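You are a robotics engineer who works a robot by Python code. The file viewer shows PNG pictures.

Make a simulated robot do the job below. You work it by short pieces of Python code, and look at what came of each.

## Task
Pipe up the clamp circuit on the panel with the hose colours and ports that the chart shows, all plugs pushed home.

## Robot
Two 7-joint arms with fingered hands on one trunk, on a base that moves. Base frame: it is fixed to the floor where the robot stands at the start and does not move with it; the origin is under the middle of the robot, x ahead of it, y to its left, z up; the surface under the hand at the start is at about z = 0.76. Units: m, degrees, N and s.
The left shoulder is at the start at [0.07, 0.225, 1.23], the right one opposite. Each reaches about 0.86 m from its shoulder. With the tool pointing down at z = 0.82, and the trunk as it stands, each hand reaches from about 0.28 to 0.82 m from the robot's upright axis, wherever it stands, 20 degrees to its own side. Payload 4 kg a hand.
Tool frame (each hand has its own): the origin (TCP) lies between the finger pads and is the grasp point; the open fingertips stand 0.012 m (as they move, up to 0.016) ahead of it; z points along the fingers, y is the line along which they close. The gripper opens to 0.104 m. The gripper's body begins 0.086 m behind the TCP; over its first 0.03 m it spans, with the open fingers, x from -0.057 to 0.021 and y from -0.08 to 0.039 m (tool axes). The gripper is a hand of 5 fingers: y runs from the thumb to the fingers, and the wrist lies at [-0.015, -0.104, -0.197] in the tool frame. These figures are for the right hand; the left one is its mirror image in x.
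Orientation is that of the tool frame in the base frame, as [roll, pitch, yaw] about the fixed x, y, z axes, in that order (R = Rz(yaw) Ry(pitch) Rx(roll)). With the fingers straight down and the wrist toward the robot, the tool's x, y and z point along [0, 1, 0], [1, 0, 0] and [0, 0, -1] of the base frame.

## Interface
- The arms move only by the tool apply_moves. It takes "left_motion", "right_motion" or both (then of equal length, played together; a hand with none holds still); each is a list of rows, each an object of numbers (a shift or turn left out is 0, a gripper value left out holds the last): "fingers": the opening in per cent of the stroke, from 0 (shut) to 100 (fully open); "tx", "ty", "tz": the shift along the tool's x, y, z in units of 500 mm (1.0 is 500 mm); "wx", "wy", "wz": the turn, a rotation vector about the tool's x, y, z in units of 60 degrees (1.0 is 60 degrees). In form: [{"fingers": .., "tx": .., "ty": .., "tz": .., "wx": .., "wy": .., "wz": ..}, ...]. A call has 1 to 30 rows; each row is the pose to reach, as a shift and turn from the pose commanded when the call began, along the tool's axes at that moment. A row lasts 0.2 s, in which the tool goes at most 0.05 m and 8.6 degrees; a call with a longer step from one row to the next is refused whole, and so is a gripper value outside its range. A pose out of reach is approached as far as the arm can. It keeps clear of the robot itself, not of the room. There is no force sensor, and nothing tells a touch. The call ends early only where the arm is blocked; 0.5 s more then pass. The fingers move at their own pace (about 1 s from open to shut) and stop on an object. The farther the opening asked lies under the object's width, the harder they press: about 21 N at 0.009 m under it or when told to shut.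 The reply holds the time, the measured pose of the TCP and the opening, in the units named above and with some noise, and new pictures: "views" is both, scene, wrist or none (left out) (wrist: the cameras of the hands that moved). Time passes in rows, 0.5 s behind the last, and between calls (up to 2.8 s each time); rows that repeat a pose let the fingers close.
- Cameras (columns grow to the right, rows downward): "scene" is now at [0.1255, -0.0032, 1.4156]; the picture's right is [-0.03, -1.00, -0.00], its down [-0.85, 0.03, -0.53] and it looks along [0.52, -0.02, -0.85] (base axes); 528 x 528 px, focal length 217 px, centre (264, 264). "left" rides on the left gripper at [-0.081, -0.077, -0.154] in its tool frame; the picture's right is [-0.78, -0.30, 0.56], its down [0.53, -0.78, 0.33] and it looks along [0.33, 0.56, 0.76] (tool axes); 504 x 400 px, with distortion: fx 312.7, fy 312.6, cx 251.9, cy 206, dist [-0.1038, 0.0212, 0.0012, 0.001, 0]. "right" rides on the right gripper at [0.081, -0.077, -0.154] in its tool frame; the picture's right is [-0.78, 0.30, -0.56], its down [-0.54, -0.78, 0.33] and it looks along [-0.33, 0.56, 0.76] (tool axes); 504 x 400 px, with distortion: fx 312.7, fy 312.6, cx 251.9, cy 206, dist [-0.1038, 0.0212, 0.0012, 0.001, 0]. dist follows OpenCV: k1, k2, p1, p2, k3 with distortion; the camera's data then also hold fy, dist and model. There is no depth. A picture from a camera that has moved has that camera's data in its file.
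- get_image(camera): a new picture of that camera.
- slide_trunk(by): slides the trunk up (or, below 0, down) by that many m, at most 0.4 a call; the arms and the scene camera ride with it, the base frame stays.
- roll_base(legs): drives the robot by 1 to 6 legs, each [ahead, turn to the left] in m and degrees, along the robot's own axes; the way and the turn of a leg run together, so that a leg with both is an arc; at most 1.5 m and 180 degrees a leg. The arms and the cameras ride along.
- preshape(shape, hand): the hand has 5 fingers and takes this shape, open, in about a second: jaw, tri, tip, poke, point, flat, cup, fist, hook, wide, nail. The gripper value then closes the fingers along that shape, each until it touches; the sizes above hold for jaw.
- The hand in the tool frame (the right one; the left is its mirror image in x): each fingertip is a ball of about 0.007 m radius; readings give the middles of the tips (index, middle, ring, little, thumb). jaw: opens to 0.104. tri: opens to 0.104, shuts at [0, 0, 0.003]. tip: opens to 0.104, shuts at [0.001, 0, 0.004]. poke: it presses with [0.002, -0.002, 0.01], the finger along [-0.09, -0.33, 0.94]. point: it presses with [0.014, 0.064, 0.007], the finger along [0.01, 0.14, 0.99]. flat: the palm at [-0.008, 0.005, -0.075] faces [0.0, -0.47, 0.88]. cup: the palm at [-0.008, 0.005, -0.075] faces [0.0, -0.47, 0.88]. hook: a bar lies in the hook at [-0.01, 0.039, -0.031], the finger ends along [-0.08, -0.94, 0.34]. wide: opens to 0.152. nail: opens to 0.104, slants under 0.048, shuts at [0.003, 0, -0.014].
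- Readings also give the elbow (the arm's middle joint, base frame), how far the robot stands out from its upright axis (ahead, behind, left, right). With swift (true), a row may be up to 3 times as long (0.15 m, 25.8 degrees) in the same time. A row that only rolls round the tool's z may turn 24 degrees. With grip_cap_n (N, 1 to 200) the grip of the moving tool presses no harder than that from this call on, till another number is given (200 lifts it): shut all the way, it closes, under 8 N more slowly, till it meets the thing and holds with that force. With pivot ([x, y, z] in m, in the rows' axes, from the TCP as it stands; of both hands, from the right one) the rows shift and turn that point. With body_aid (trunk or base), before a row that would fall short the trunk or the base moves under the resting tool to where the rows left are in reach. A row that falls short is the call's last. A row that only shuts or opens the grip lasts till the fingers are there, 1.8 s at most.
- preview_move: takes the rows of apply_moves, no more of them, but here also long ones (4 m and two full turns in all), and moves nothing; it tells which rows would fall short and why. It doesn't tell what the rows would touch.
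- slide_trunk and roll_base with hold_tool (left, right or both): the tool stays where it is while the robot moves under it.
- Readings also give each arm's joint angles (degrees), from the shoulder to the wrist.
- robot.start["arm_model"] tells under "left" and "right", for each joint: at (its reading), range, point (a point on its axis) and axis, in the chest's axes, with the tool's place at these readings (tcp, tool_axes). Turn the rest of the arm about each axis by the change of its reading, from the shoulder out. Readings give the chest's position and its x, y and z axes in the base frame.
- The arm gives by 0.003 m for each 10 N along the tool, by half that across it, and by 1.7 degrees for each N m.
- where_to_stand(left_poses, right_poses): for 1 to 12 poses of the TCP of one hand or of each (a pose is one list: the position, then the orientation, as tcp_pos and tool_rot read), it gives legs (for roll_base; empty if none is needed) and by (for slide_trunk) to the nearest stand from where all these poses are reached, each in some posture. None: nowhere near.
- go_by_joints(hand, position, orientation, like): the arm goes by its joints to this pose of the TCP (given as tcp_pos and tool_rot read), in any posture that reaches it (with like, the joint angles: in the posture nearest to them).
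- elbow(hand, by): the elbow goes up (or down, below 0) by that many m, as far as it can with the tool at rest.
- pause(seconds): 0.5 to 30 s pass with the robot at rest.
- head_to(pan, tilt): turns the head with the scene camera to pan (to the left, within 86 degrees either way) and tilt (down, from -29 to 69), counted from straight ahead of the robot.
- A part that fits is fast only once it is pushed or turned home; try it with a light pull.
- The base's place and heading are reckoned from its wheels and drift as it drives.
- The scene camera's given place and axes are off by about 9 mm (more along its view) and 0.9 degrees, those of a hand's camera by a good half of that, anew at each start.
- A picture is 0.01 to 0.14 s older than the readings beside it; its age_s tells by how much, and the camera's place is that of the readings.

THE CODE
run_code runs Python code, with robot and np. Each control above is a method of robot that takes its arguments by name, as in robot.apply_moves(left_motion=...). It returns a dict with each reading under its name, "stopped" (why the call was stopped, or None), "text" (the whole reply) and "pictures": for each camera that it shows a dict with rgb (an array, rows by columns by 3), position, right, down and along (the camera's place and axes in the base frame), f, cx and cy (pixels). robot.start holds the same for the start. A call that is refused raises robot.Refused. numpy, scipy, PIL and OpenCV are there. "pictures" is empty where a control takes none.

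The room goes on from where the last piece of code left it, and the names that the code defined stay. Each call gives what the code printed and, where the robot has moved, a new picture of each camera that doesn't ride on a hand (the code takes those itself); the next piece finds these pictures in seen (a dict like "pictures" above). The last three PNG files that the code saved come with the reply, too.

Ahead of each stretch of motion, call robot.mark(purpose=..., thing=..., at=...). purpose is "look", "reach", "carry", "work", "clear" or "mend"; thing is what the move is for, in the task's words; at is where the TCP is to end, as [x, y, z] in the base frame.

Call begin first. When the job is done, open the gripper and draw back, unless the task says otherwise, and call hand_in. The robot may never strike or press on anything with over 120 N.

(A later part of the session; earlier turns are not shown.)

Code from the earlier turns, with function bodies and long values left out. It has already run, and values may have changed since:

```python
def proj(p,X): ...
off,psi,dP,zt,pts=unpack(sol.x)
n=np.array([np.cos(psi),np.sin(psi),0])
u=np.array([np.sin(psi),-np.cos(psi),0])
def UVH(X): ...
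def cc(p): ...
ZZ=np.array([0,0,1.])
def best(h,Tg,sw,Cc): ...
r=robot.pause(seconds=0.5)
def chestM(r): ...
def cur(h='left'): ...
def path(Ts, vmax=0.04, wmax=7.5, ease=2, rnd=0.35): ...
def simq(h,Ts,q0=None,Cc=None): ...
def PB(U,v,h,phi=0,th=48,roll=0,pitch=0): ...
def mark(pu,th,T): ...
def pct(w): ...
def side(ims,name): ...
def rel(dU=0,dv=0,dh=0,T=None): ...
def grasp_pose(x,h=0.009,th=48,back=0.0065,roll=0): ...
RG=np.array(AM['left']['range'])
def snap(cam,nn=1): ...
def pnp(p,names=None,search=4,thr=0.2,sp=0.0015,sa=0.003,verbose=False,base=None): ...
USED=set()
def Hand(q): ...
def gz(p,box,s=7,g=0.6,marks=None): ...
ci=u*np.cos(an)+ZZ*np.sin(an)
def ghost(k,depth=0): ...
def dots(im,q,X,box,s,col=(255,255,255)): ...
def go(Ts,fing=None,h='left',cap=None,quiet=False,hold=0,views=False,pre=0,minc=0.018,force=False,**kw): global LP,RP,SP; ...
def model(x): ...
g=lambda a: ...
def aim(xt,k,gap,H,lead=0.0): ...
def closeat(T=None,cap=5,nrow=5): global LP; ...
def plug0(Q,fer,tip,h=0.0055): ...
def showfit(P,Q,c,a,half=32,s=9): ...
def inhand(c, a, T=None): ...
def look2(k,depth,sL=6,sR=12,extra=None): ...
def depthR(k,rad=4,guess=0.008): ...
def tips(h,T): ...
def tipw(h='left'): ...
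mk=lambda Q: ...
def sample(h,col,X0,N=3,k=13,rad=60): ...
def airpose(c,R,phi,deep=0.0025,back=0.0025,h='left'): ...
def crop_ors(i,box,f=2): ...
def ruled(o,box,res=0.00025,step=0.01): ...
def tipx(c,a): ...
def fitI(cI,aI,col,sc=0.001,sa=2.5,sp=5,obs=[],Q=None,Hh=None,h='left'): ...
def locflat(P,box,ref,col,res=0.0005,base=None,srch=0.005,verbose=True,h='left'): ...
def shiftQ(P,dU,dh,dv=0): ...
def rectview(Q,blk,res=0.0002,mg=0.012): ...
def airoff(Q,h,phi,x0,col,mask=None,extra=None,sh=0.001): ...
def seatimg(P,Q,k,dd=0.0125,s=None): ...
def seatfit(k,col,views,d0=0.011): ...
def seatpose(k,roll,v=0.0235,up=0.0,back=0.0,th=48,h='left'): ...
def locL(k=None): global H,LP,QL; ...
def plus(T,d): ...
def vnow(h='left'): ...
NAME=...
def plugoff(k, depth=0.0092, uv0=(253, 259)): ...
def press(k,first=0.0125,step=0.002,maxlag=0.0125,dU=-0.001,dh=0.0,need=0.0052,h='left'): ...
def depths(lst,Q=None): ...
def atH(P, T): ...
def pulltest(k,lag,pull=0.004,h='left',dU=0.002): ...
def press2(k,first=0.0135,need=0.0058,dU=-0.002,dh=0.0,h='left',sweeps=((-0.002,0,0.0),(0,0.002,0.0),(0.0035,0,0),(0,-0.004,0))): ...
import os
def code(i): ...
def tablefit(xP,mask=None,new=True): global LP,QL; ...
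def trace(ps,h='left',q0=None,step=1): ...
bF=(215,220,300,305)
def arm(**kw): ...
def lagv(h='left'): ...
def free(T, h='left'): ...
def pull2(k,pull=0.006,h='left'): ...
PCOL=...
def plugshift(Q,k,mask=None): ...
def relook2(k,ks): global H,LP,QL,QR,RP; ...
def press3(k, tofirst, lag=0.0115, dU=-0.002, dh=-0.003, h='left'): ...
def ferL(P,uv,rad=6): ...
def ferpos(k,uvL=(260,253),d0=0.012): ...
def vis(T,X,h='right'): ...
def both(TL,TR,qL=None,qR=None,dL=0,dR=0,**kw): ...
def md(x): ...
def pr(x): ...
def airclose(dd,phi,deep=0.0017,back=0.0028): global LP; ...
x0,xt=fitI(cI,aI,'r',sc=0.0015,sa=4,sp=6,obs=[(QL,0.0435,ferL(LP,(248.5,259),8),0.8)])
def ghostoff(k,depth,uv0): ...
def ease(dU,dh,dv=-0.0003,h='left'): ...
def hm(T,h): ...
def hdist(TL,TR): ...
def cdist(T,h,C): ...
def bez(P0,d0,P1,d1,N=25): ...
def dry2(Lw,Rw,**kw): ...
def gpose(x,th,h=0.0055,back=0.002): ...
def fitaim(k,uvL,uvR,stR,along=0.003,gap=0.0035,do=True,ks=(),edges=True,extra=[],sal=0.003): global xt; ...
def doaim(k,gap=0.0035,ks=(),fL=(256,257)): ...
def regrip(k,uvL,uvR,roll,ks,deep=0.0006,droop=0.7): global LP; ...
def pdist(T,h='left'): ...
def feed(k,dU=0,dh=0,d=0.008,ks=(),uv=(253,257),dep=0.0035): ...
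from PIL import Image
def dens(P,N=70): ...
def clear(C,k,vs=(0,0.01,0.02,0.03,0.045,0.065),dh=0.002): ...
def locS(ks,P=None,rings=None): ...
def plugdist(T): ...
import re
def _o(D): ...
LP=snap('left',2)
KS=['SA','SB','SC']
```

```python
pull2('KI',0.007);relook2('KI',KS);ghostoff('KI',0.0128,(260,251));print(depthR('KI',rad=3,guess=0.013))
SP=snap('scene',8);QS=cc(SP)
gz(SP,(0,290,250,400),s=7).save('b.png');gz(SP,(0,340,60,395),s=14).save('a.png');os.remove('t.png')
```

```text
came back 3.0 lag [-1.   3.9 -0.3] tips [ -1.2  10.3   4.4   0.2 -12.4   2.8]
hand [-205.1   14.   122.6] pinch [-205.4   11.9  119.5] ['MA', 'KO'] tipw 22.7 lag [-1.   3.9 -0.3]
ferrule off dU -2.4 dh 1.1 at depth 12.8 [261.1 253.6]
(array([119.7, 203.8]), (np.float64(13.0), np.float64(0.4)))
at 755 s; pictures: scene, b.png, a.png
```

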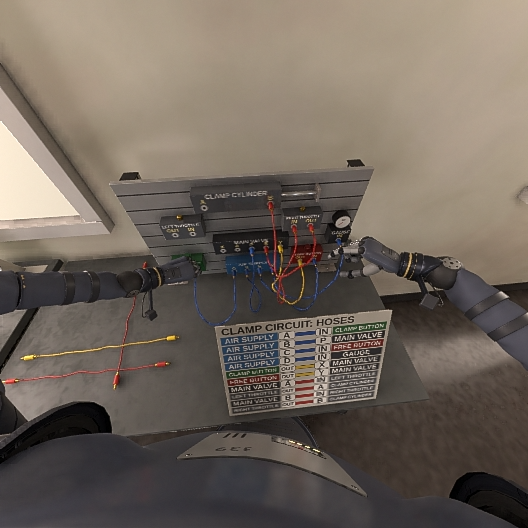

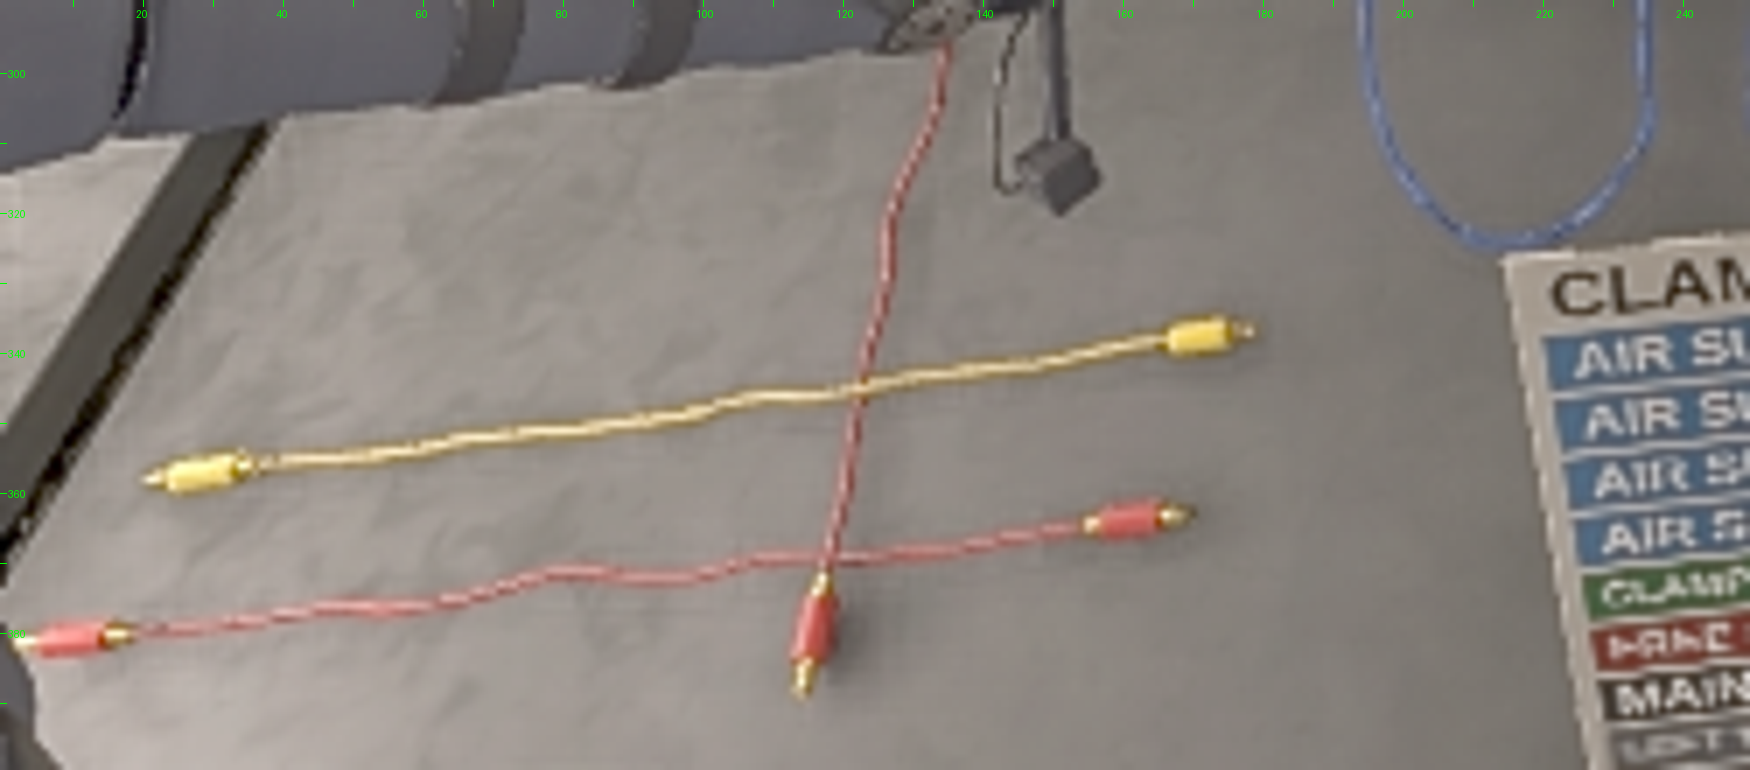

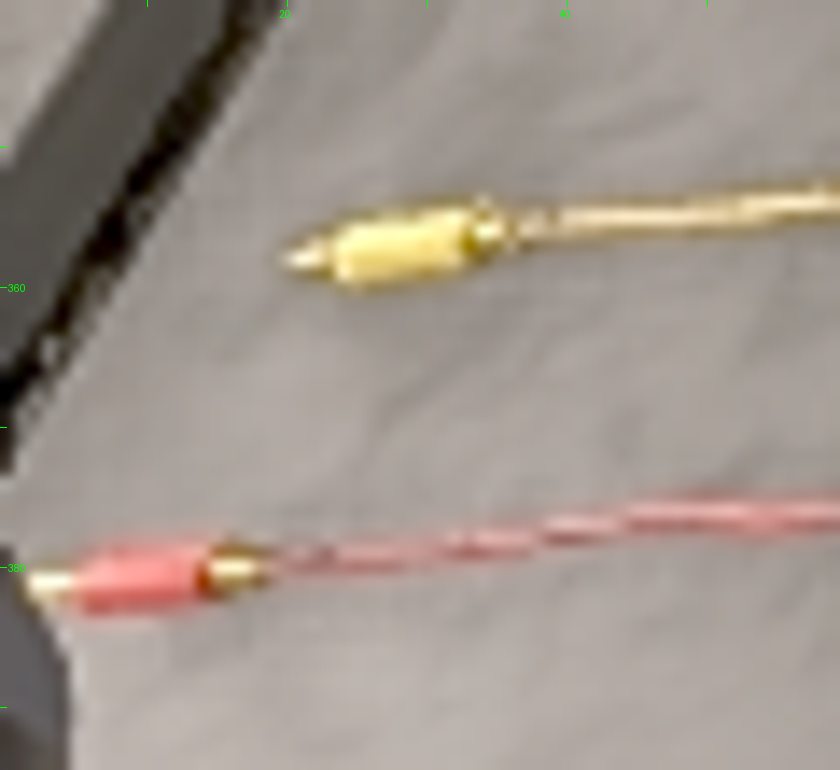

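```python
USED.add('KI');PCOL['KI']='b';COL='y'
xP,L_=plug0(QS,(34.8,355.8),(20,358.1));print(xP,L_)
Tg=grasp_pose(xP,h=0.006,back=0.006);Th=rel(0,0,0.042,Tg)
way=[rel(-0.004,0.014,0.03),PB(-0.28,0.075,0.16,10,48,10,-2),PB(-0.42,0.13,0.15,42,48,3),PB(-0.58,0.19,0.115,75),PB(-0.69,0.215,0.075,93),Th]
ps=path([cur()]+way+[Tg],vmax=0.045,wmax=8);s=trace(ps,step=2);q0=s[-1][0];print([pdist(T) for T in ps[:5]])
Uk,_,hk=UVH(pts['KO'])
lift=[rel(0.005,0,0.03,Tg),PB(-0.71,0.215,0.14,94,48,0,14),PB(-0.66,0.195,0.27,78,48,0,38),PB(-0.575,0.165,0.39,50,48,0,58),PB(-0.48,0.135,0.47,22,48,0,68),PB(-0.41,0.115,0.49,4,48,0,68)]
down=[PB(-0.375,0.10,0.43,-2,48,3,55),PB(-0.32,0.08,0.30,0,48,8,30),PB(-0.275,0.058,0.19,0,48,13,7),PB(Uk,0.047,hk+0.004,0,48,14,-3)]
ps=path([Tg]+lift+down,vmax=0.037,wmax=8);s=trace(ps,q0=q0,step=2);print(len(ps),[pdist(T) for T in ps[-8:]])
```

```text
[-0.7504  0.2202 93.4558] 0.04421686794830169
0 [-209   21  134] True [  67   68 -114   93 -119  -19  144] [20.9  4.9] 119
2 [-261   61  157] True [  55   80 -101  106  -93  -15  113] [20.2  9.9] 117
4 [-331   95  156] True [  50   88 -102  114  -62  -26   84] [22.3 14.2] 125
6 [-397  121  151] True [  48   92 -105  117  -48  -38   75] [23.5 16.8] 131
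8 [-467  148  140] True [  46   94 -107  116  -40  -47   77] [ 25.4 100. ] 138
10 [-540  175  124] True [  44   94 -109  111  -32  -53   82] [ 28.3 100. ] 143
12 [-618  199  101] True [  43   93 -111  102  -23  -54   90] [ 32.8 100. ] 149
14 [-697  214   70] True [  41   87 -114   86  -18  -49   99] [ 33.3 100. ] 156
16 [-743  220   20] True [  35   77 -117   67  -21  -43  114] [33.2 38.5] 168
[('K', 12), ('K', 28), ('K', 52), ('K', 71), ('K', 92)]
0 [-742  220   18] True [  35   77 -117   66  -20  -43  114] [33.2 38.5] 168
2 [-728  218   77] True [  42   86 -116   82  -16  -51   98] [ 33.3 100. ] 158
4 [-707  213  146] True [  46   93 -113   96  -15  -64   82] [ 33.3 100. ] 149
6 [-682  204  214] True [  47   98 -111  106  -24  -75   71] [ 33.3 100. ] 145
8 [-652  192  279] True [  46  103 -109  114  -37  -81   63] [ 33.3 100. ] 144
10 [-614  179  335] True [  44  108 -108  119  -53  -82   60] [ 33.3 100. ] 145
12 [-573  164  389] True [  42  114 -105  122  -69  -80   60] [ 33.3 100. ] 145
14 [-524  149  433] True [  41  117 -100  123  -84  -76   66] [ 33.3 100. ] 143
16 [-470  132  470] True [ 40 119 -93 122 -97 -73  75] [ 33.3 100. ] 138
18 [-411  114  478] True [  38  117  -86  120 -108  -68   87] [ 33.3 100. ] 134
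20 [-372   99  422] True [  34  112  -81  118 -114  -61   98] [ 30.1 100. ] 133
22 [-344   89  356] True [  31  105  -79  117 -113  -51  102] [ 26.2 100. ] 132
24 [-316   78  290] True [  29   98  -77  115 -113  -39  109] [23.1 14.2] 127
26 [-289   65  223] True [  29   89  -74  109 -120  -28  125] [21.4 11.7] 121
28 [-266   53  155] True [  32   79  -77   99 -136  -21  148] [21.5  9.1] 115
30 [-257   47  121] True [  37   74  -81   93 -143  -20  158] [22.2  7.8] 114
31 [('L', 95), ('L', 82), ('L', 72), ('K', 71), ('K', 50), ('K', 43), ('K', 40), ('K', 38)]
at 755 s; pictures: none, as the robot has not moved
```

```python
print(RG.tolist())
s=simq('left',path([Tg]+lift,vmax=0.037,wmax=8),q0);qt=s[-1][0]
for roll in (-20,-12,-5,5,14,22):
    down=[PB(-0.375,0.10,0.43,-2,48,roll*0.25,55),PB(-0.32,0.08,0.30,0,48,roll*0.6,30),PB(-0.275,0.058,0.19,0,48,roll*0.9,7),PB(Uk,0.047,hk+0.004,0,48,roll,-3)]
    ps=path([lift[-1]]+down,vmax=0.037,wmax=8)+[PB(Uk,v_,hk+0.004,0,48,roll,-3) for v_ in (0.035,0.025,0.016,0.008)];s=simq('left',ps,qt)
    print(roll,[np.round(x[0]).astype(int).tolist() for x in (s[-5],s[-1])],'minq6',round(min(abs(x[0][5]) for x in s)),np.round(s[-1][2],3),round(s[-1][3]),all(x[1] for x in s))
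for sw in (90,105,120,135):
    for roll in (-15,14):
        b=best('left',PB(Uk,0.02,hk+0.004,0,48,roll,-3),sw,chestM(r));print(sw,roll,None if b is None else np.round(b[0]).astype(int))
```

```text
[[-66.0, 170.0], [-23.0, 147.0], [-147.0, 147.0], [2.0, 144.0], [-164.0, 164.0], [-115.0, 115.0], [-172.0, 172.0]]
-20 [[44, 72, -80, 107, 32, -25, -35], [50, 68, -84, 99, 43, -23, -44]] minq6 20 [0.218 0.038] 101 True
-12 [[55, 74, -96, 104, 23, -12, -18], [66, 69, -106, 97, 34, -8, -25]] minq6 8 [0.231 0.038] 112 True
-5 [[58, 74, -101, 102, -25, -4, 33], [63, 70, -104, 94, -22, 0, 34]] minq6 0 [0.238 0.039] 113 True
5 [[45, 75, -89, 98, -136, -10, 147], [58, 71, -101, 90, -144, -12, 160]] minq6 10 [0.245 0.039] 115 True
14 [[37, 74, -82, 93, -143, -20, 158], [45, 70, -87, 85, -151, -22, 169]] minq6 20 [0.251 0.039] 113 True
22 [[33, 73, -80, 88, -142, -30, 161], [40, 68, -83, 81, -149, -31, 170]] minq6 30 [0.258 0.04 ] 114 True
90 -15 [ 23  66 -51 100  54 -25 -62]
90 14 [   7   63  -35   88  150  -21 -147]
105 -15 [ 51  70 -88 100  41 -16 -39]
105 14 [  26   70  -64   88 -170  -19 -178]
120 -15 [  81   67 -125  100    4  -11    9]
120 14 [  56   71 -103   88 -135  -24  156]
135 -15 [  97   59 -150  100  -37  -15   61]
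135 14 [  80   66 -137   88 -114  -33  143]
at 755 s; pictures: none, as the robot has not moved
```

```python
for roll,fr,pit in [(12,(0.25,0.6,0.9),(55,30,7)),(12,(0,0,0.3),(55,30,7)),(12,(-0.8,-0.8,0),(55,30,7)),(12,(1,1,1),(55,30,7)),(12,(0,0,0.5),(50,15,-3)),(12,(0,0.3,0.8),(62,45,20)),(10,(0,0,0.3),(55,30,7))]:
  for ph in ((-2,0,0),(10,15,12)):
    down=[PB(-0.375,0.10,0.43,ph[0],48,roll*fr[0],pit[0]),PB(-0.32,0.085,0.30,ph[1],48,roll*fr[1],pit[1]),PB(-0.275,0.062,0.19,ph[2],48,roll*fr[2],pit[2]),PB(Uk,0.047,hk+0.004,0,48,roll,-3)]
    ps=path([lift[-1]]+down,vmax=0.037,wmax=8)+[PB(Uk,v_,hk+0.004,0,48,roll,-3) for v_ in (0.035,0.025,0.016,0.008)];s=simq('left',ps,qt)
    print(roll,fr,pit,ph,[np.round(x[0]).astype(int).tolist() for x in (s[-5],s[-1])],'minq6',round(min(abs(x[0][5]) for x in s)),round(s[-1][3]),len(ps)-4)
```

```text
12 (0.25, 0.6, 0.9) (55, 30, 7) (-2, 0, 0) [[38, 74, -83, 94, -143, -18, 157], [47, 70, -89, 87, -151, -20, 168]] minq6 18 113 14
12 (0.25, 0.6, 0.9) (55, 30, 7) (10, 15, 12) [[47, 74, -94, 94, -135, -20, 151], [55, 70, -99, 87, -142, -21, 161]] minq6 18 117 13
12 (0, 0, 0.3) (55, 30, 7) (-2, 0, 0) [[42, 74, -87, 94, -139, -19, 154], [50, 70, -93, 87, -147, -20, 165]] minq6 14 115 13
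12 (0, 0, 0.3) (55, 30, 7) (10, 15, 12) [[46, 74, -92, 94, -136, -19, 152], [53, 70, -97, 87, -143, -21, 162]] minq6 13 116 14
12 (-0.8, -0.8, 0) (55, 30, 7) (-2, 0, 0) [[45, 74, -92, 94, -136, -19, 152], [53, 70, -97, 87, -144, -21, 163]] minq6 11 116 13
12 (-0.8, -0.8, 0) (55, 30, 7) (10, 15, 12) [[43, 74, -89, 94, -138, -19, 153], [51, 70, -95, 87, -146, -20, 164]] minq6 10 115 14
12 (1, 1, 1) (55, 30, 7) (-2, 0, 0) [[38, 74, -82, 94, -143, -18, 157], [47, 70, -89, 87, -151, -20, 168]] minq6 18 113 14
12 (1, 1, 1) (55, 30, 7) (10, 15, 12) [[47, 74, -94, 94, -135, -20, 151], [54, 70, -99, 87, -142, -21, 162]] minq6 18 117 13
12 (0, 0, 0.5) (50, 15, -3) (-2, 0, 0) [[29, 74, -71, 94, -152, -16, 165], [45, 70, -86, 87, -154, -19, 170]] minq6 9 112 14
12 (0, 0, 0.5) (50, 15, -3) (10, 15, 12) [[40, 74, -85, 94, -141, -18, 155], [49, 70, -91, 87, -148, -20, 166]] minq6 7 114 14
12 (0, 0.3, 0.8) (62, 45, 20) (-2, 0, 0) [[47, 74, -94, 94, -135, -20, 151], [54, 70, -99, 87, -142, -21, 161]] minq6 20 117 14
12 (0, 0.3, 0.8) (62, 45, 20) (10, 15, 12) [[52, 74, -100, 94, -131, -21, 148], [59, 70, -105, 87, -137, -22, 158]] minq6 20 119 15
10 (0, 0, 0.3) (55, 30, 7) (-2, 0, 0) [[44, 75, -89, 95, -138, -16, 152], [52, 70, -96, 88, -146, -18, 164]] minq6 13 115 13
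10 (0, 0, 0.3) (55, 30, 7) (10, 15, 12) [[47, 75, -93, 95, -135, -17, 150], [55, 70, -99, 88, -143, -19, 161]] minq6 11 116 14
at 755 s; pictures: none, as the robot has not moved
```

```python
mark('clear','let go of the plug in CLAMP BUTTON IN',way[0])
mark('reach','yellow hose for CLAMP BUTTON OUT and MAIN VALVE X',Tg)
go([free(T) for T in way],fing=pct(0.023),pre=2,views=True,cap=5,vmax=0.045,wmax=8)
x1,i1=tablefit(xP)
RP=snap('right',8);QR=pnp(RP);print(depthR('KI',rad=3,guess=0.013))
side([i1,seatimg(RP,QR,'KI',0.0128),Image.fromarray(g(LP['rgb'])).resize((756,600))],'a.png')
```

```text
t 759.7 left UVH [-743.3  218.5   48.6] q [  40   82 -118   72  -20  -42  110] sw 164 clr [ 33.4 100. ] grip 0.0242 hs 0.539 
   err [0.1 2.6 0.3] tips [  0.4  18.5   3.9   0.3 -19.9   3.5]
fit [-0.7519  0.2204 90.4633] sd [0.0003 0.0001 0.7912] rms 0.62 inhand [  5.6  -1.1 -41.4]
(array([119.8, 203.7]), (np.float64(13.1), np.float64(0.4)))
at 760 s; pictures: scene, a.png
```

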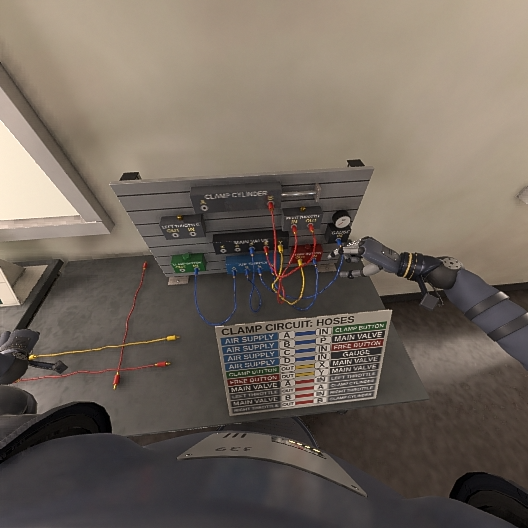

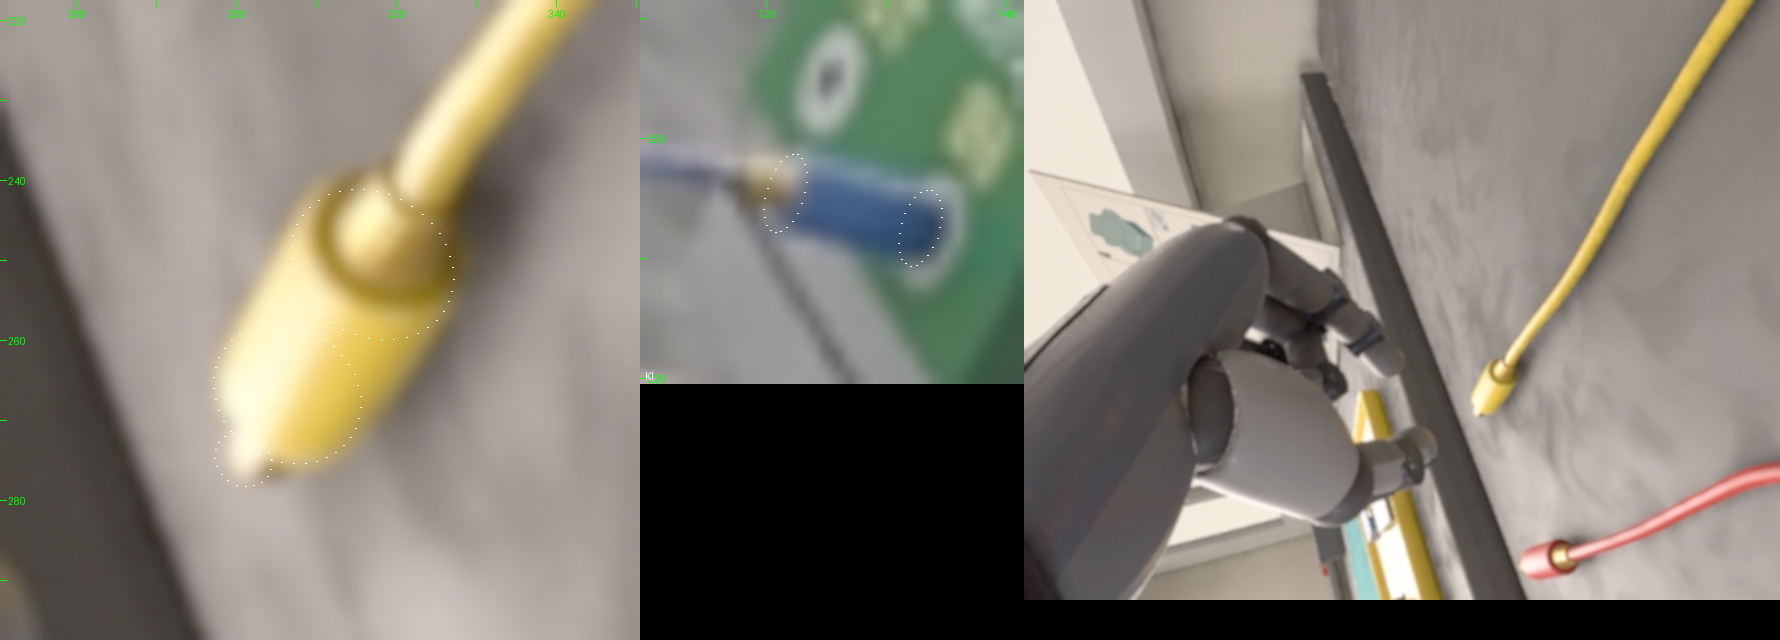

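```python
x1=np.array([-0.7511,0.2204,91.5])
Tg=grasp_pose(x1,h=0.006,back=0.0058)
go([free(rel(0,0,0.02,Tg)),free(Tg)],views=True,vmax=0.015,minc=0.012)
LP=snap('left',2);QL=cc(LP);c,a,d=model(x1);print(inhand(c,a),np.round(lagv()*1000,1))
showfit(LP,QL,c,a,half=45,s=7).save('a.png')
```

```text
t 761.2 left UVH [-744.7  218.5    9.2] q [  34   74 -119   62  -23  -42  119] sw 171 clr [33.1 38.4] grip 0.0242 hs 0.539 
   err [0.3 0.5 0. ] tips [  0.4  18.5   3.9   0.7 -21.1   2.2]
[ 3.9 -0.4 -2.6] [-0.5  2.  -3.3]
at 761 s; pictures: scene, a.png
```

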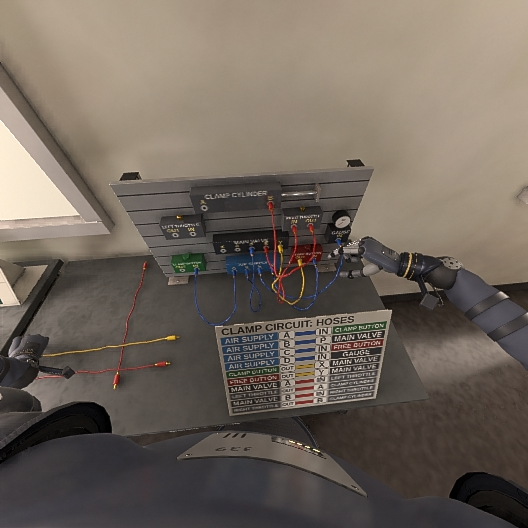

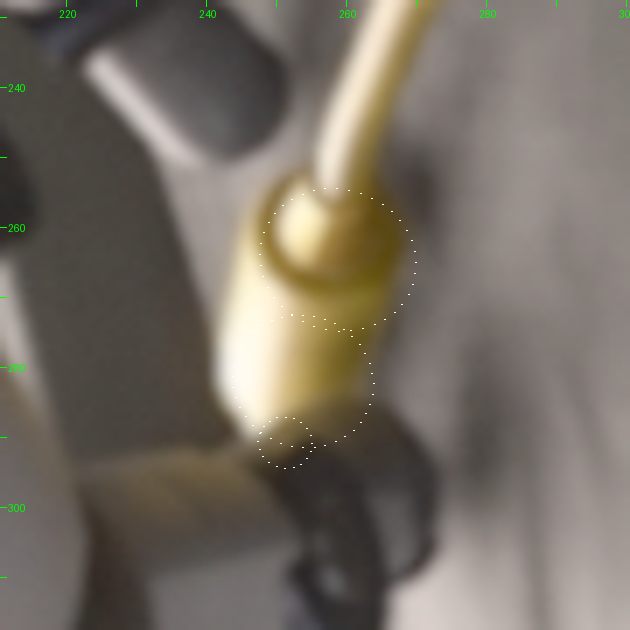

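```python
closeat(plus(rel(0,0,0.0),-cur()[:3,1]*0.0003),cap=5,nrow=5);t_grip=r['time'];print(tipw(),np.round(lagv()*1000,1))
gz(LP,bF,s=7).save('a.png');os.remove('t.png')
roll=12
lift=[rel(0.005,0,0.03),PB(-0.715,0.215,0.13,91,48,0,17),PB(-0.665,0.195,0.26,76,48,0,42),PB(-0.58,0.165,0.385,50,48,0,61),PB(-0.485,0.135,0.465,25,48,0,70),PB(-0.41,0.115,0.485,10,48,0,70)]
down=[PB(-0.375,0.10,0.43,10,48,0,62),PB(-0.32,0.085,0.30,15,48,roll*0.3,45),PB(-0.275,0.062,0.19,12,48,roll*0.8,20),PB(Uk,0.047,hk+0.004,0,48,roll,-3)]
ps=path([cur()]+lift+down,vmax=0.037,wmax=8);s=trace(ps,step=2);print(len(ps),[pdist(T) for T in ps[-8:]])
```

```text
t 762.7 left UVH [-744.2  218.7    9.7] q [  34   74 -119   62  -23  -42  119] sw 171 clr [33.2 38.4] grip 0.0072 hs 0.539 
tips [ -0.5  12.7   4.2  -0.6 -12.    2.9]
24.7 [-0.9  2.  -3.8]
0 [-742  219   22] True [  36   77 -119   66  -23  -43  116] [33.3 38.7] 169
2 [-728  217   81] True [  42   86 -117   82  -18  -53   98] [ 33.4 100. ] 159
4 [-707  211  151] True [  46   91 -115   95  -20  -69   82] [ 33.4 100. ] 152
6 [-681  201  219] True [  46   96 -114  104  -30  -80   71] [ 33.4 100. ] 149
8 [-648  189  284] True [  46  101 -112  111  -44  -85   63] [ 33.4 100. ] 148
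10 [-608  175  343] True [  44  107 -110  116  -60  -85   60] [ 33.4 100. ] 147
12 [-563  160  399] True [  43  112 -105  119  -75  -81   60] [ 33.4 100. ] 145
14 [-508  142  445] True [ 42 116 -99 121 -88 -77  66] [ 33.4 100. ] 141
16 [-445  124  475] True [ 42 116 -92 122 -98 -72  73] [ 33.4 100. ] 135
18 [-386  105  446] True [ 40 111 -89 124 -99 -64  73] [ 29.9 100. ] 131
20 [-354   94  381] True [ 39 102 -91 124 -93 -61  67] [24.9 17.5] 130
22 [-326   86  314] True [ 38  93 -92 122 -85 -58  63] [20.9 16.8] 128
24 [-298   74  247] True [ 38  86 -92 117 -81 -49  69] [18.8 15.1] 125
26 [-275   61  186] True [ 40  81 -91 110 -83 -36  85] [19.  12.6] 121
28 [-262   52  142] True [  45   77  -93  100 -109  -22  120] [20.9  9.6] 119
30 [-257   47  121] True [  53   74 -102   94 -131  -21  148] [22.1  7.8] 120
31 [('L', 81), ('L', 73), ('K', 66), ('K', 51), ('K', 47), ('K', 43), ('K', 39), ('K', 38)]
at 763 s; pictures: scene, a.png
```

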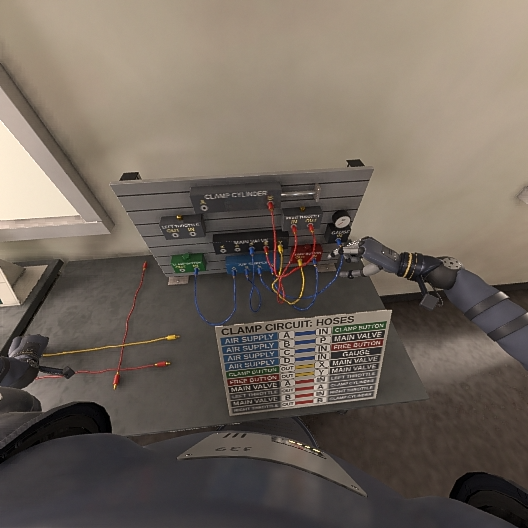

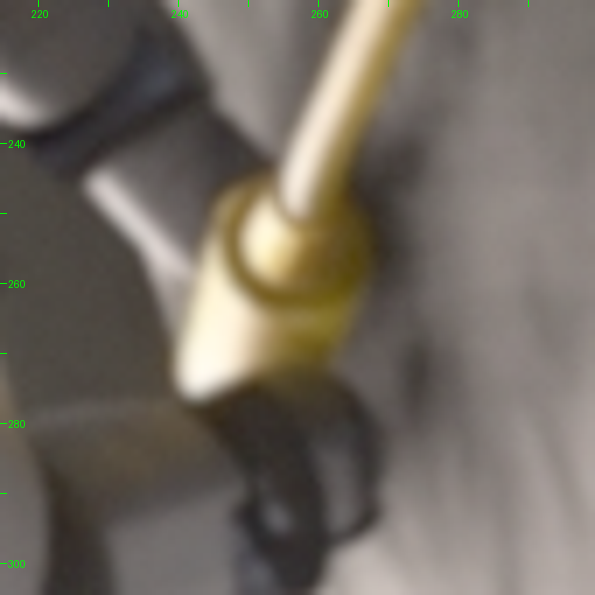

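```python
mark('carry','yellow hose plug to CLAMP BUTTON OUT',down[-1])
go([free(T) for T in lift+down],views=True,vmax=0.038,wmax=8);print(tipw(),r['time']-t_grip)
KS=['KI','SA','SB']
relook2('KO',KS)
side(look2('KO',-0.015),'a.png')
side([Image.fromarray(g(LP['rgb'])).resize((756,600)),Image.fromarray(g(RP['rgb'])).resize((756,600))],'b.png')
```

```text
t 769.9 left UVH [-256.4   41.9  121.2] q [  54   74 -101   93 -131  -20  149] sw 120 clr [22.4  7.2] grip 0.0053 hs 0.538 
   err [-0.8 -3.  -3.2] tips [ -0.5  12.7   4.2   0.7 -10.4   4.1]
23.1 7.199999999999932
hand [-256.5   40.7  121.9] pinch [-254.8   37.7  119.3] ['LI', 'MX', 'MA'] tipw 23.1 lag [-1.6  0.9 -0.8]
at 770 s; pictures: scene, a.png, b.png
```

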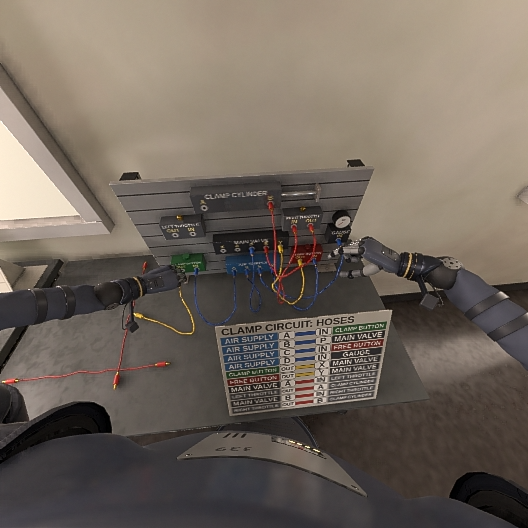

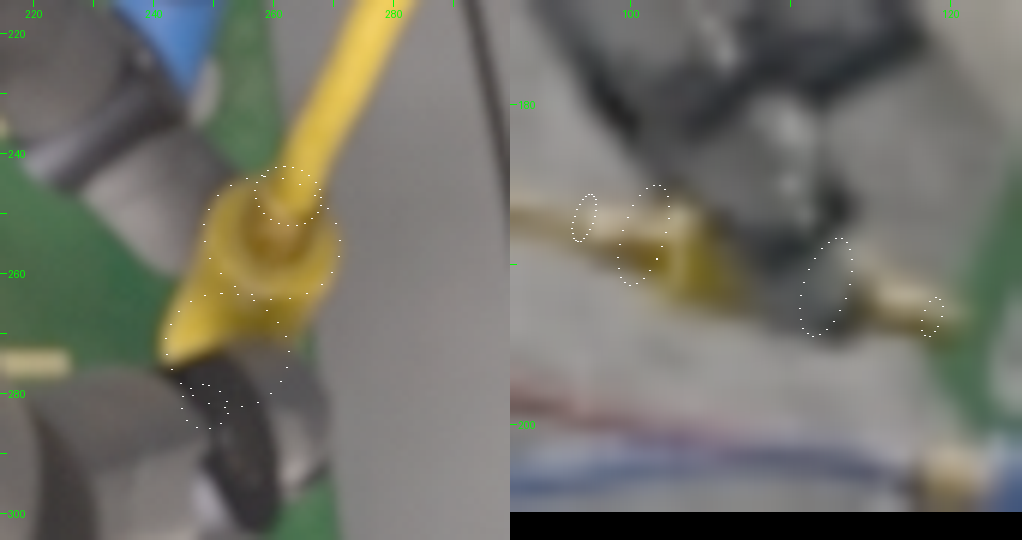

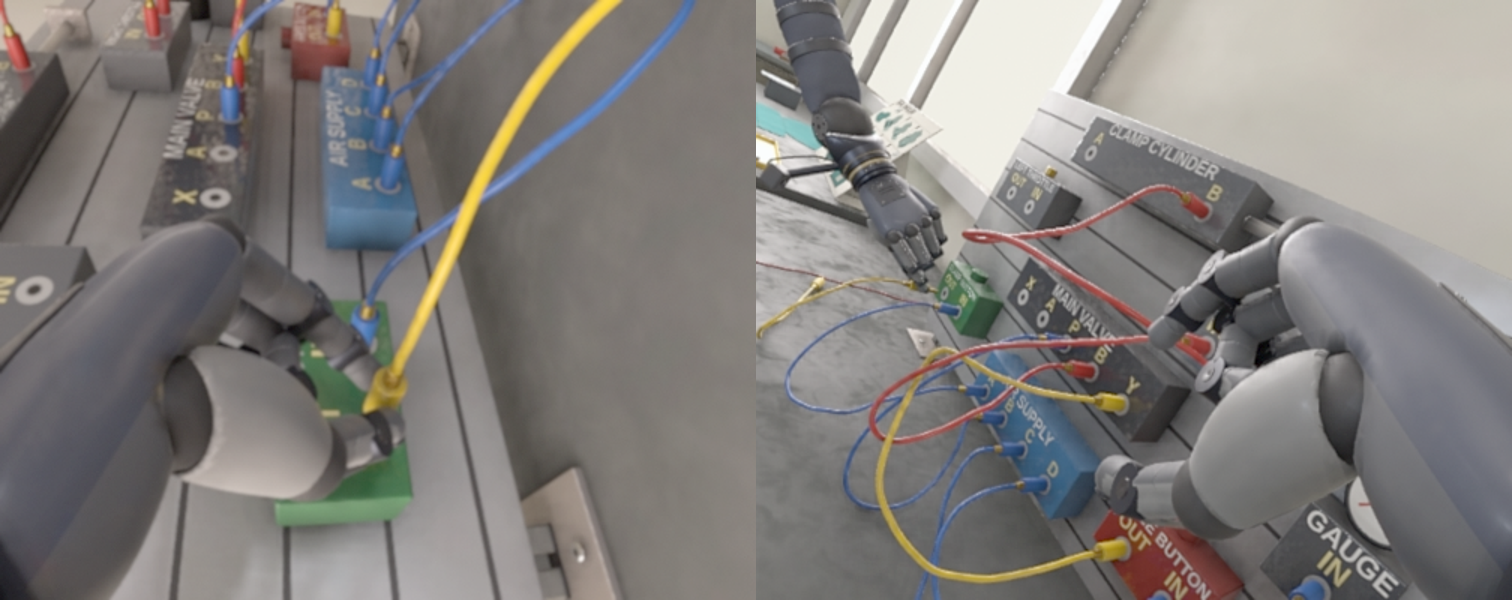

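```python
LP=snap('left',6);RP=snap('right',8);QR=pnp(RP);QL=pnp(LP,names=['LI','MX','MA'],verbose=True);QLs=locS(['SA','SB','MP']);H=Hand(QL)
print(proj(QL,pts['KO']-n*0.04),proj(QLs,pts['KO']-n*0.04))
fitaim('KO',(260.3,252),(101,188.2),(117.5,192.7),along=0.002,do=False,ks=KS)
bb=(130,90,300,300);X=np.vstack([ghost(k,0.0128) for k in ('KI','SA','SB')]+[pts[k]+0.004*ci for k in ('MX','MA')])
dots(gz(LP,bb,s=5),QL,X,bb,5).save('a.png');os.remove('t.png')
```

```text
pnp left ['LI', 'MX', 'MA'] shift mm [0.2 0.5 0.3] deg [ 0.14  0.05 -0.16] rms 0.07
cam 3 [-0.  -0.1  0.1] [ 0.06 -0.04  0.16] res 0.2
[255.2036 265.4024] [256.499  265.9492]
points [-255.6   11.4  117.8] [0.3 1.6] [-0.5 -0.5 -0.6  0.3  0.9  0.2 -1.4 -1.  -0.9  0.5  0.4]
edges  [-255.6   11.2  116.7] [0.8 1.5] [ 1.5 -1.1 -0.7  1.2  0.6  1.4 -1.3 -1.5 -0.9  0.3  0.4]
inhand [-0.6 -0.5 -2.7] port [-256.6    0.   116.7]
at 770 s; pictures: b.png, a.png
```

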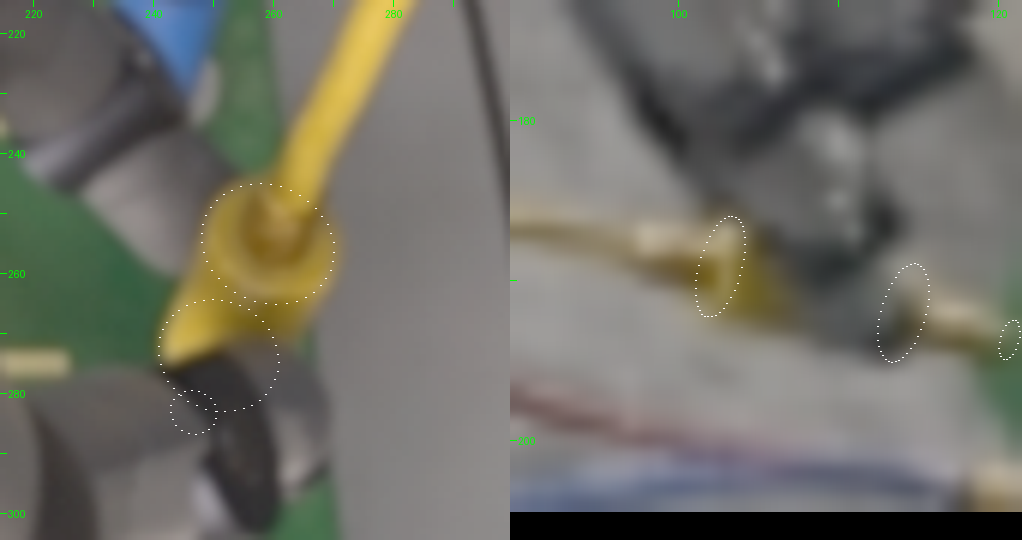

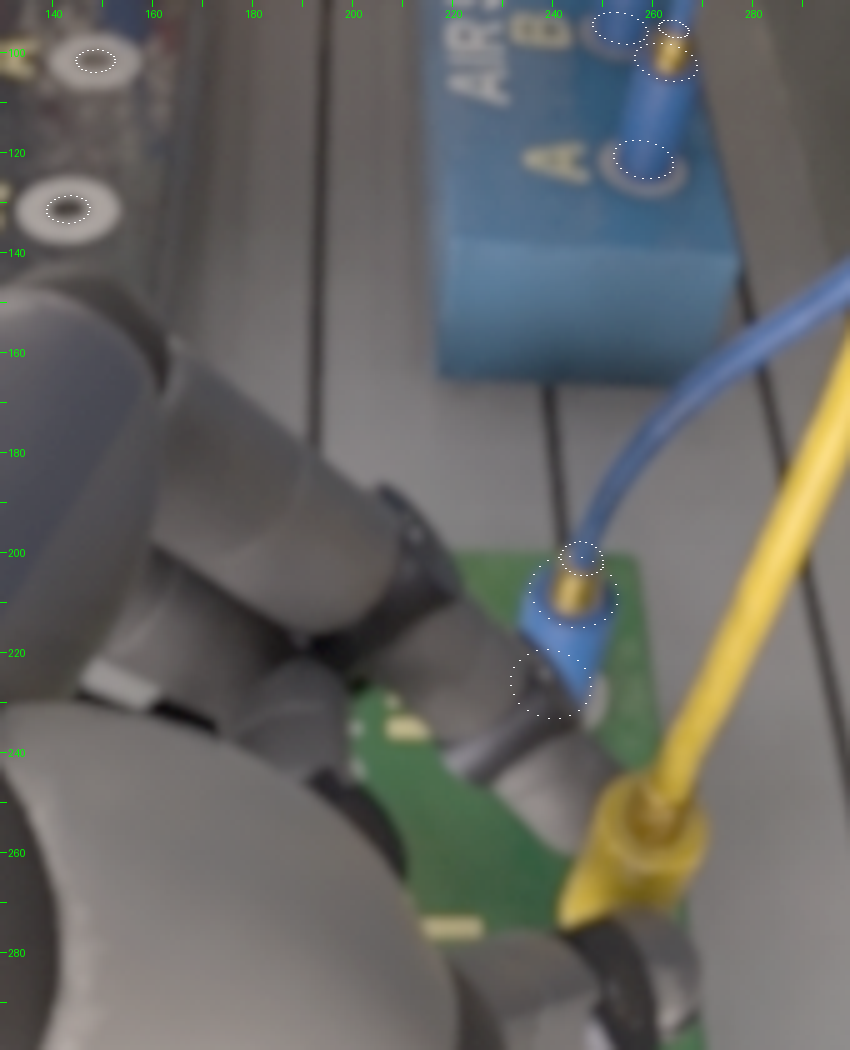

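```python
xt[2]+=0.0003
go([aim(xt,'KO',0.0035,H)],views=True,vmax=0.008,wmax=4,minc=0.012,cap=5)
relook2('KO',KS);side(look2('KO',-0.0035),'a.png');print(r['time']-t_grip)
def offL(k,depth,uv):
    P0=pts[k]+n*(depth-0.0435);J=np.array([proj(QL,P0+u*0.001)-proj(QL,P0),proj(QL,P0+ZZ*0.001)-proj(QL,P0)]).T
    return np.linalg.solve(J,np.array(uv)-proj(QL,P0)).round(1)
print(offL('KO',-0.0035,(260.3,252)),proj(QR,pts['KO']-n*0.047),proj(QR,pts['KO']-n*0.010))
```

```text
t 770.9 left UVH [-257.6   34.   120.7] q [  58   73 -105   91 -137  -21  158] sw 120 clr [23.2  6.2] grip 0.0053 hs 0.539 
   err [ 0.   0.  -0.5] tips [ -0.5  12.7   4.2   0.7 -10.4   4.1]
hand [-258.    33.4  121.9] pinch [-256.3   30.5  119.2] ['MX', 'MA'] tipw 23.1 lag [-1.6  0.9 -0.4]
8.199999999999932
[-0.4 -0.1] [104.3951 189.3478] [121.1537 194.1266]
at 771 s; pictures: scene, a.png
```

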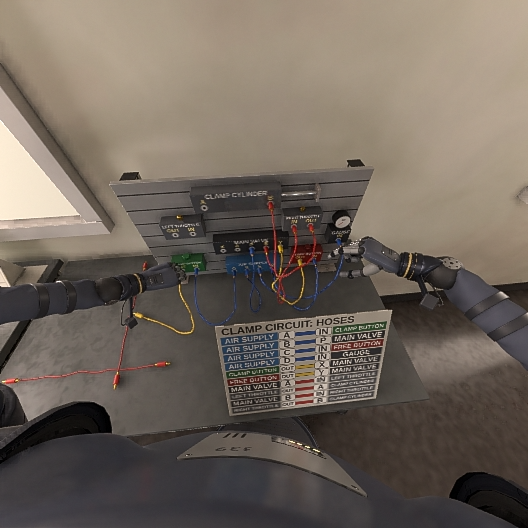

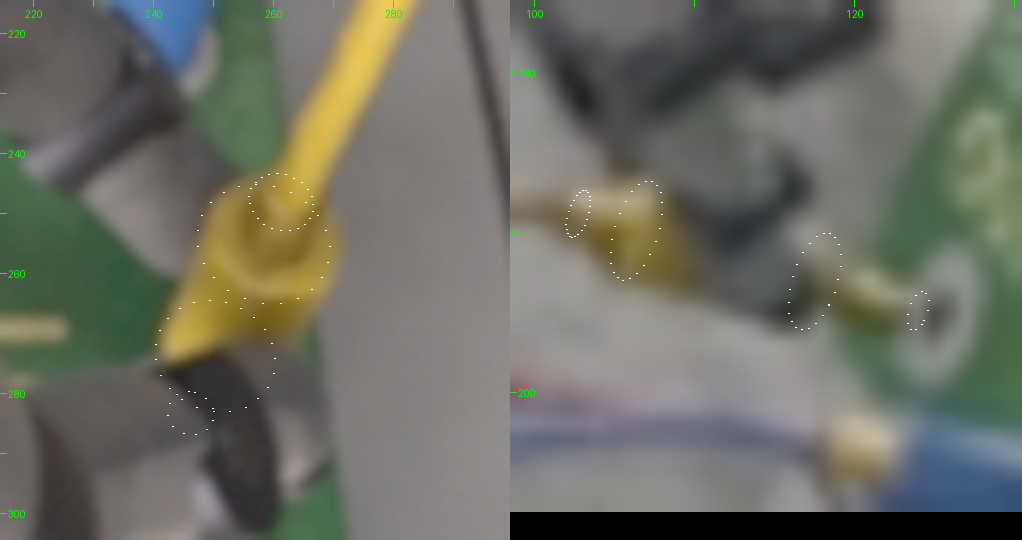

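```python
mark('work','push the plug into '+NAME['KO'],rel(0,-0.018,0))
go([rel(0,-0.0075,0.0001)],views=True,vmax=0.004,cap=5)
relook2('KO',KS);side(look2('KO',0.0035),'a.png')
```

```text
t 772.1 left UVH [-256.9   25.5  122. ] q [  63   71 -111   90 -135  -22  157] sw 122 clr [23.8  5.4] grip 0.0051 hs 0.538 
   err [ 0.7 -1.1  1.2] tips [-2.8  7.   3.1  0.1 -6.9  1.9]
hand [-257.7   25.6  122.4] pinch [-257.1   24.9  119.8] ['MX', 'MA'] tipw 13.9 lag [-2.3  2.  -1.6]
at 775 s; pictures: scene, a.png
```

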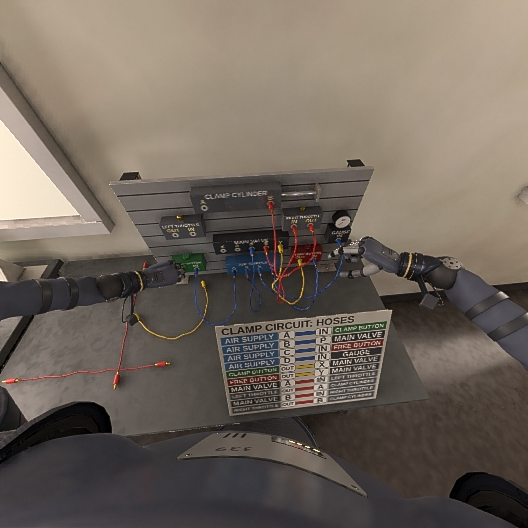

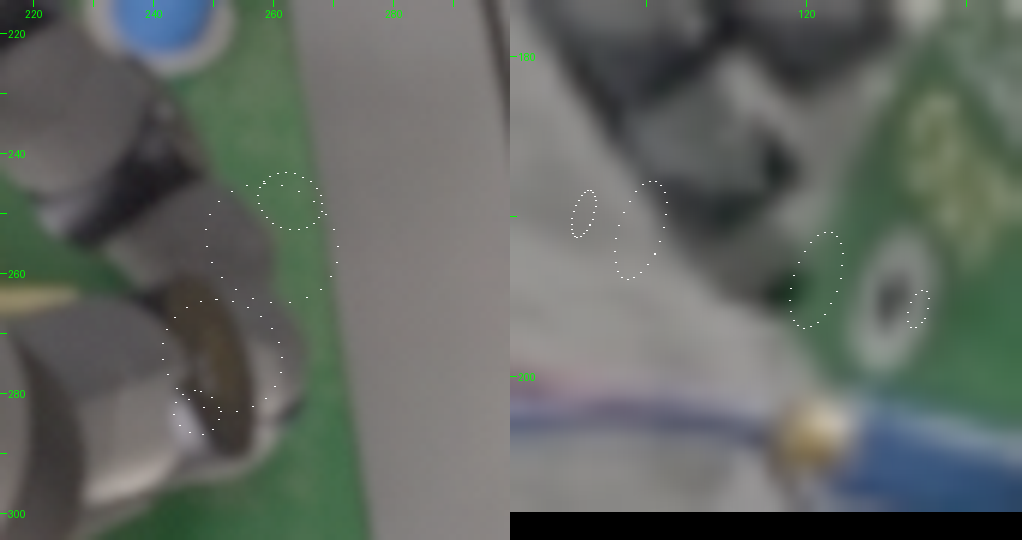

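```python
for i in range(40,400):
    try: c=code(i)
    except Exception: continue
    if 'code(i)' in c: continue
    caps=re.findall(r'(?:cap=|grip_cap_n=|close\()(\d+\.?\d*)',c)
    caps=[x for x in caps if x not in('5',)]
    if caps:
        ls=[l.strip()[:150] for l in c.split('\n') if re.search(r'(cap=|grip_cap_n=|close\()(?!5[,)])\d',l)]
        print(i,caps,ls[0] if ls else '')
SP=snap('scene',8);QS=cc(SP);LP=snap('left',3);RP=snap('right',5);QR=pnp(RP)
gz(SP,(110,255,250,350),s=9).save('a.png');os.remove('t.png')
side([Image.fromarray(g(LP['rgb'])).resize((756,600)),Image.fromarray(g(RP['rgb'])).resize((756,600))],'b.png')
```

```text
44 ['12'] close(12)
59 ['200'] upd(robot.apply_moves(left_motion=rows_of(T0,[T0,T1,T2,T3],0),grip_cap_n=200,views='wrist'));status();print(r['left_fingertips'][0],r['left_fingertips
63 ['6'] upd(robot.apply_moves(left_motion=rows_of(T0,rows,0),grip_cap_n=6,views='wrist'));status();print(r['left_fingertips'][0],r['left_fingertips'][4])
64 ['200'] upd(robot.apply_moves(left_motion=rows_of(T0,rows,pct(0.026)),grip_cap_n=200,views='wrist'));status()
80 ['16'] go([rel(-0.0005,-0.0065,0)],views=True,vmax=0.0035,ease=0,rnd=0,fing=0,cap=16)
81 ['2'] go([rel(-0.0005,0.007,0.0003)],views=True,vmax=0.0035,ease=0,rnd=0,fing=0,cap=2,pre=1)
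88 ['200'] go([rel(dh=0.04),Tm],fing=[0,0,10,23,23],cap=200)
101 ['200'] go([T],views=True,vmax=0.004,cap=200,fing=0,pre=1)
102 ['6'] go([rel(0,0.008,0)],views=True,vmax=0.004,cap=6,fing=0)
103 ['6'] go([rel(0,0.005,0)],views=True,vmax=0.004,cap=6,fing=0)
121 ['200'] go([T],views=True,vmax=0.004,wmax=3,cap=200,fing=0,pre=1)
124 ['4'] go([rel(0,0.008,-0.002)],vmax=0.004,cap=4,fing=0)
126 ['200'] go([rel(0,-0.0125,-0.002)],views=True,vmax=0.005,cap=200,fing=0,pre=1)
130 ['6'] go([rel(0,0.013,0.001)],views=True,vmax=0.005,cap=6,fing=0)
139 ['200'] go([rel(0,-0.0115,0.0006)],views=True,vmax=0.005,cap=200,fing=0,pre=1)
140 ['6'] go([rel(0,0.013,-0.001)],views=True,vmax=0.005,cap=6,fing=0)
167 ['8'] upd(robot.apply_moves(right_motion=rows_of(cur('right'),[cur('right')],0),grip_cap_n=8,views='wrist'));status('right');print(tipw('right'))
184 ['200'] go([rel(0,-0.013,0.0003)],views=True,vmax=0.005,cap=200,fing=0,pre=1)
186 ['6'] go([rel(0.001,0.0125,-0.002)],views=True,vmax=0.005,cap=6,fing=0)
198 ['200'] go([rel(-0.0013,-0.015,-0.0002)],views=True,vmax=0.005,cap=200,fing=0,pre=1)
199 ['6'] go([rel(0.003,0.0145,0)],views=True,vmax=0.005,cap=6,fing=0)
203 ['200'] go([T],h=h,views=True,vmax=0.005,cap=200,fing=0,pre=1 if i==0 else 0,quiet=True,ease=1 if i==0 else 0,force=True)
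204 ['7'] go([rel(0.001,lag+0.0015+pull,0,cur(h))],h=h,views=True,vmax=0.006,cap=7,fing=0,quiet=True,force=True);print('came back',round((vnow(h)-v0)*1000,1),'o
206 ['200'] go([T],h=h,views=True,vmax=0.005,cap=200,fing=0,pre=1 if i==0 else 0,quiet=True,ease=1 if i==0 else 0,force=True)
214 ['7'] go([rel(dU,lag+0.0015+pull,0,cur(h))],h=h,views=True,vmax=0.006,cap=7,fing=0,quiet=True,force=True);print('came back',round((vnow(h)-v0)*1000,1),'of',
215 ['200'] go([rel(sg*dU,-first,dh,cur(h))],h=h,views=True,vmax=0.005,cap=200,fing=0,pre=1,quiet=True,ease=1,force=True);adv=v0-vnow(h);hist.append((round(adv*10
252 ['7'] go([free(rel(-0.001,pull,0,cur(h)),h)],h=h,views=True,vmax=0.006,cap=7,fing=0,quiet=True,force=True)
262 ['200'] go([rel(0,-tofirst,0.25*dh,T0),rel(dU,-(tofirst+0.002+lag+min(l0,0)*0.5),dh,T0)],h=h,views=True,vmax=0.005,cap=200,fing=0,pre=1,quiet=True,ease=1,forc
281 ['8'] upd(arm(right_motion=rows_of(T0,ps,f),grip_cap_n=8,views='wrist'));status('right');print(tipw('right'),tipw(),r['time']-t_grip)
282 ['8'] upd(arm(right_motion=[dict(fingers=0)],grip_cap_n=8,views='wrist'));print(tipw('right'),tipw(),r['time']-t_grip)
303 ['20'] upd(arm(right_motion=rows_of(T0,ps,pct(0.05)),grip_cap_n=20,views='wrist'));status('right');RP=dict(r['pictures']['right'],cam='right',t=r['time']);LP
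at 778 s; pictures: a.png, b.png
```

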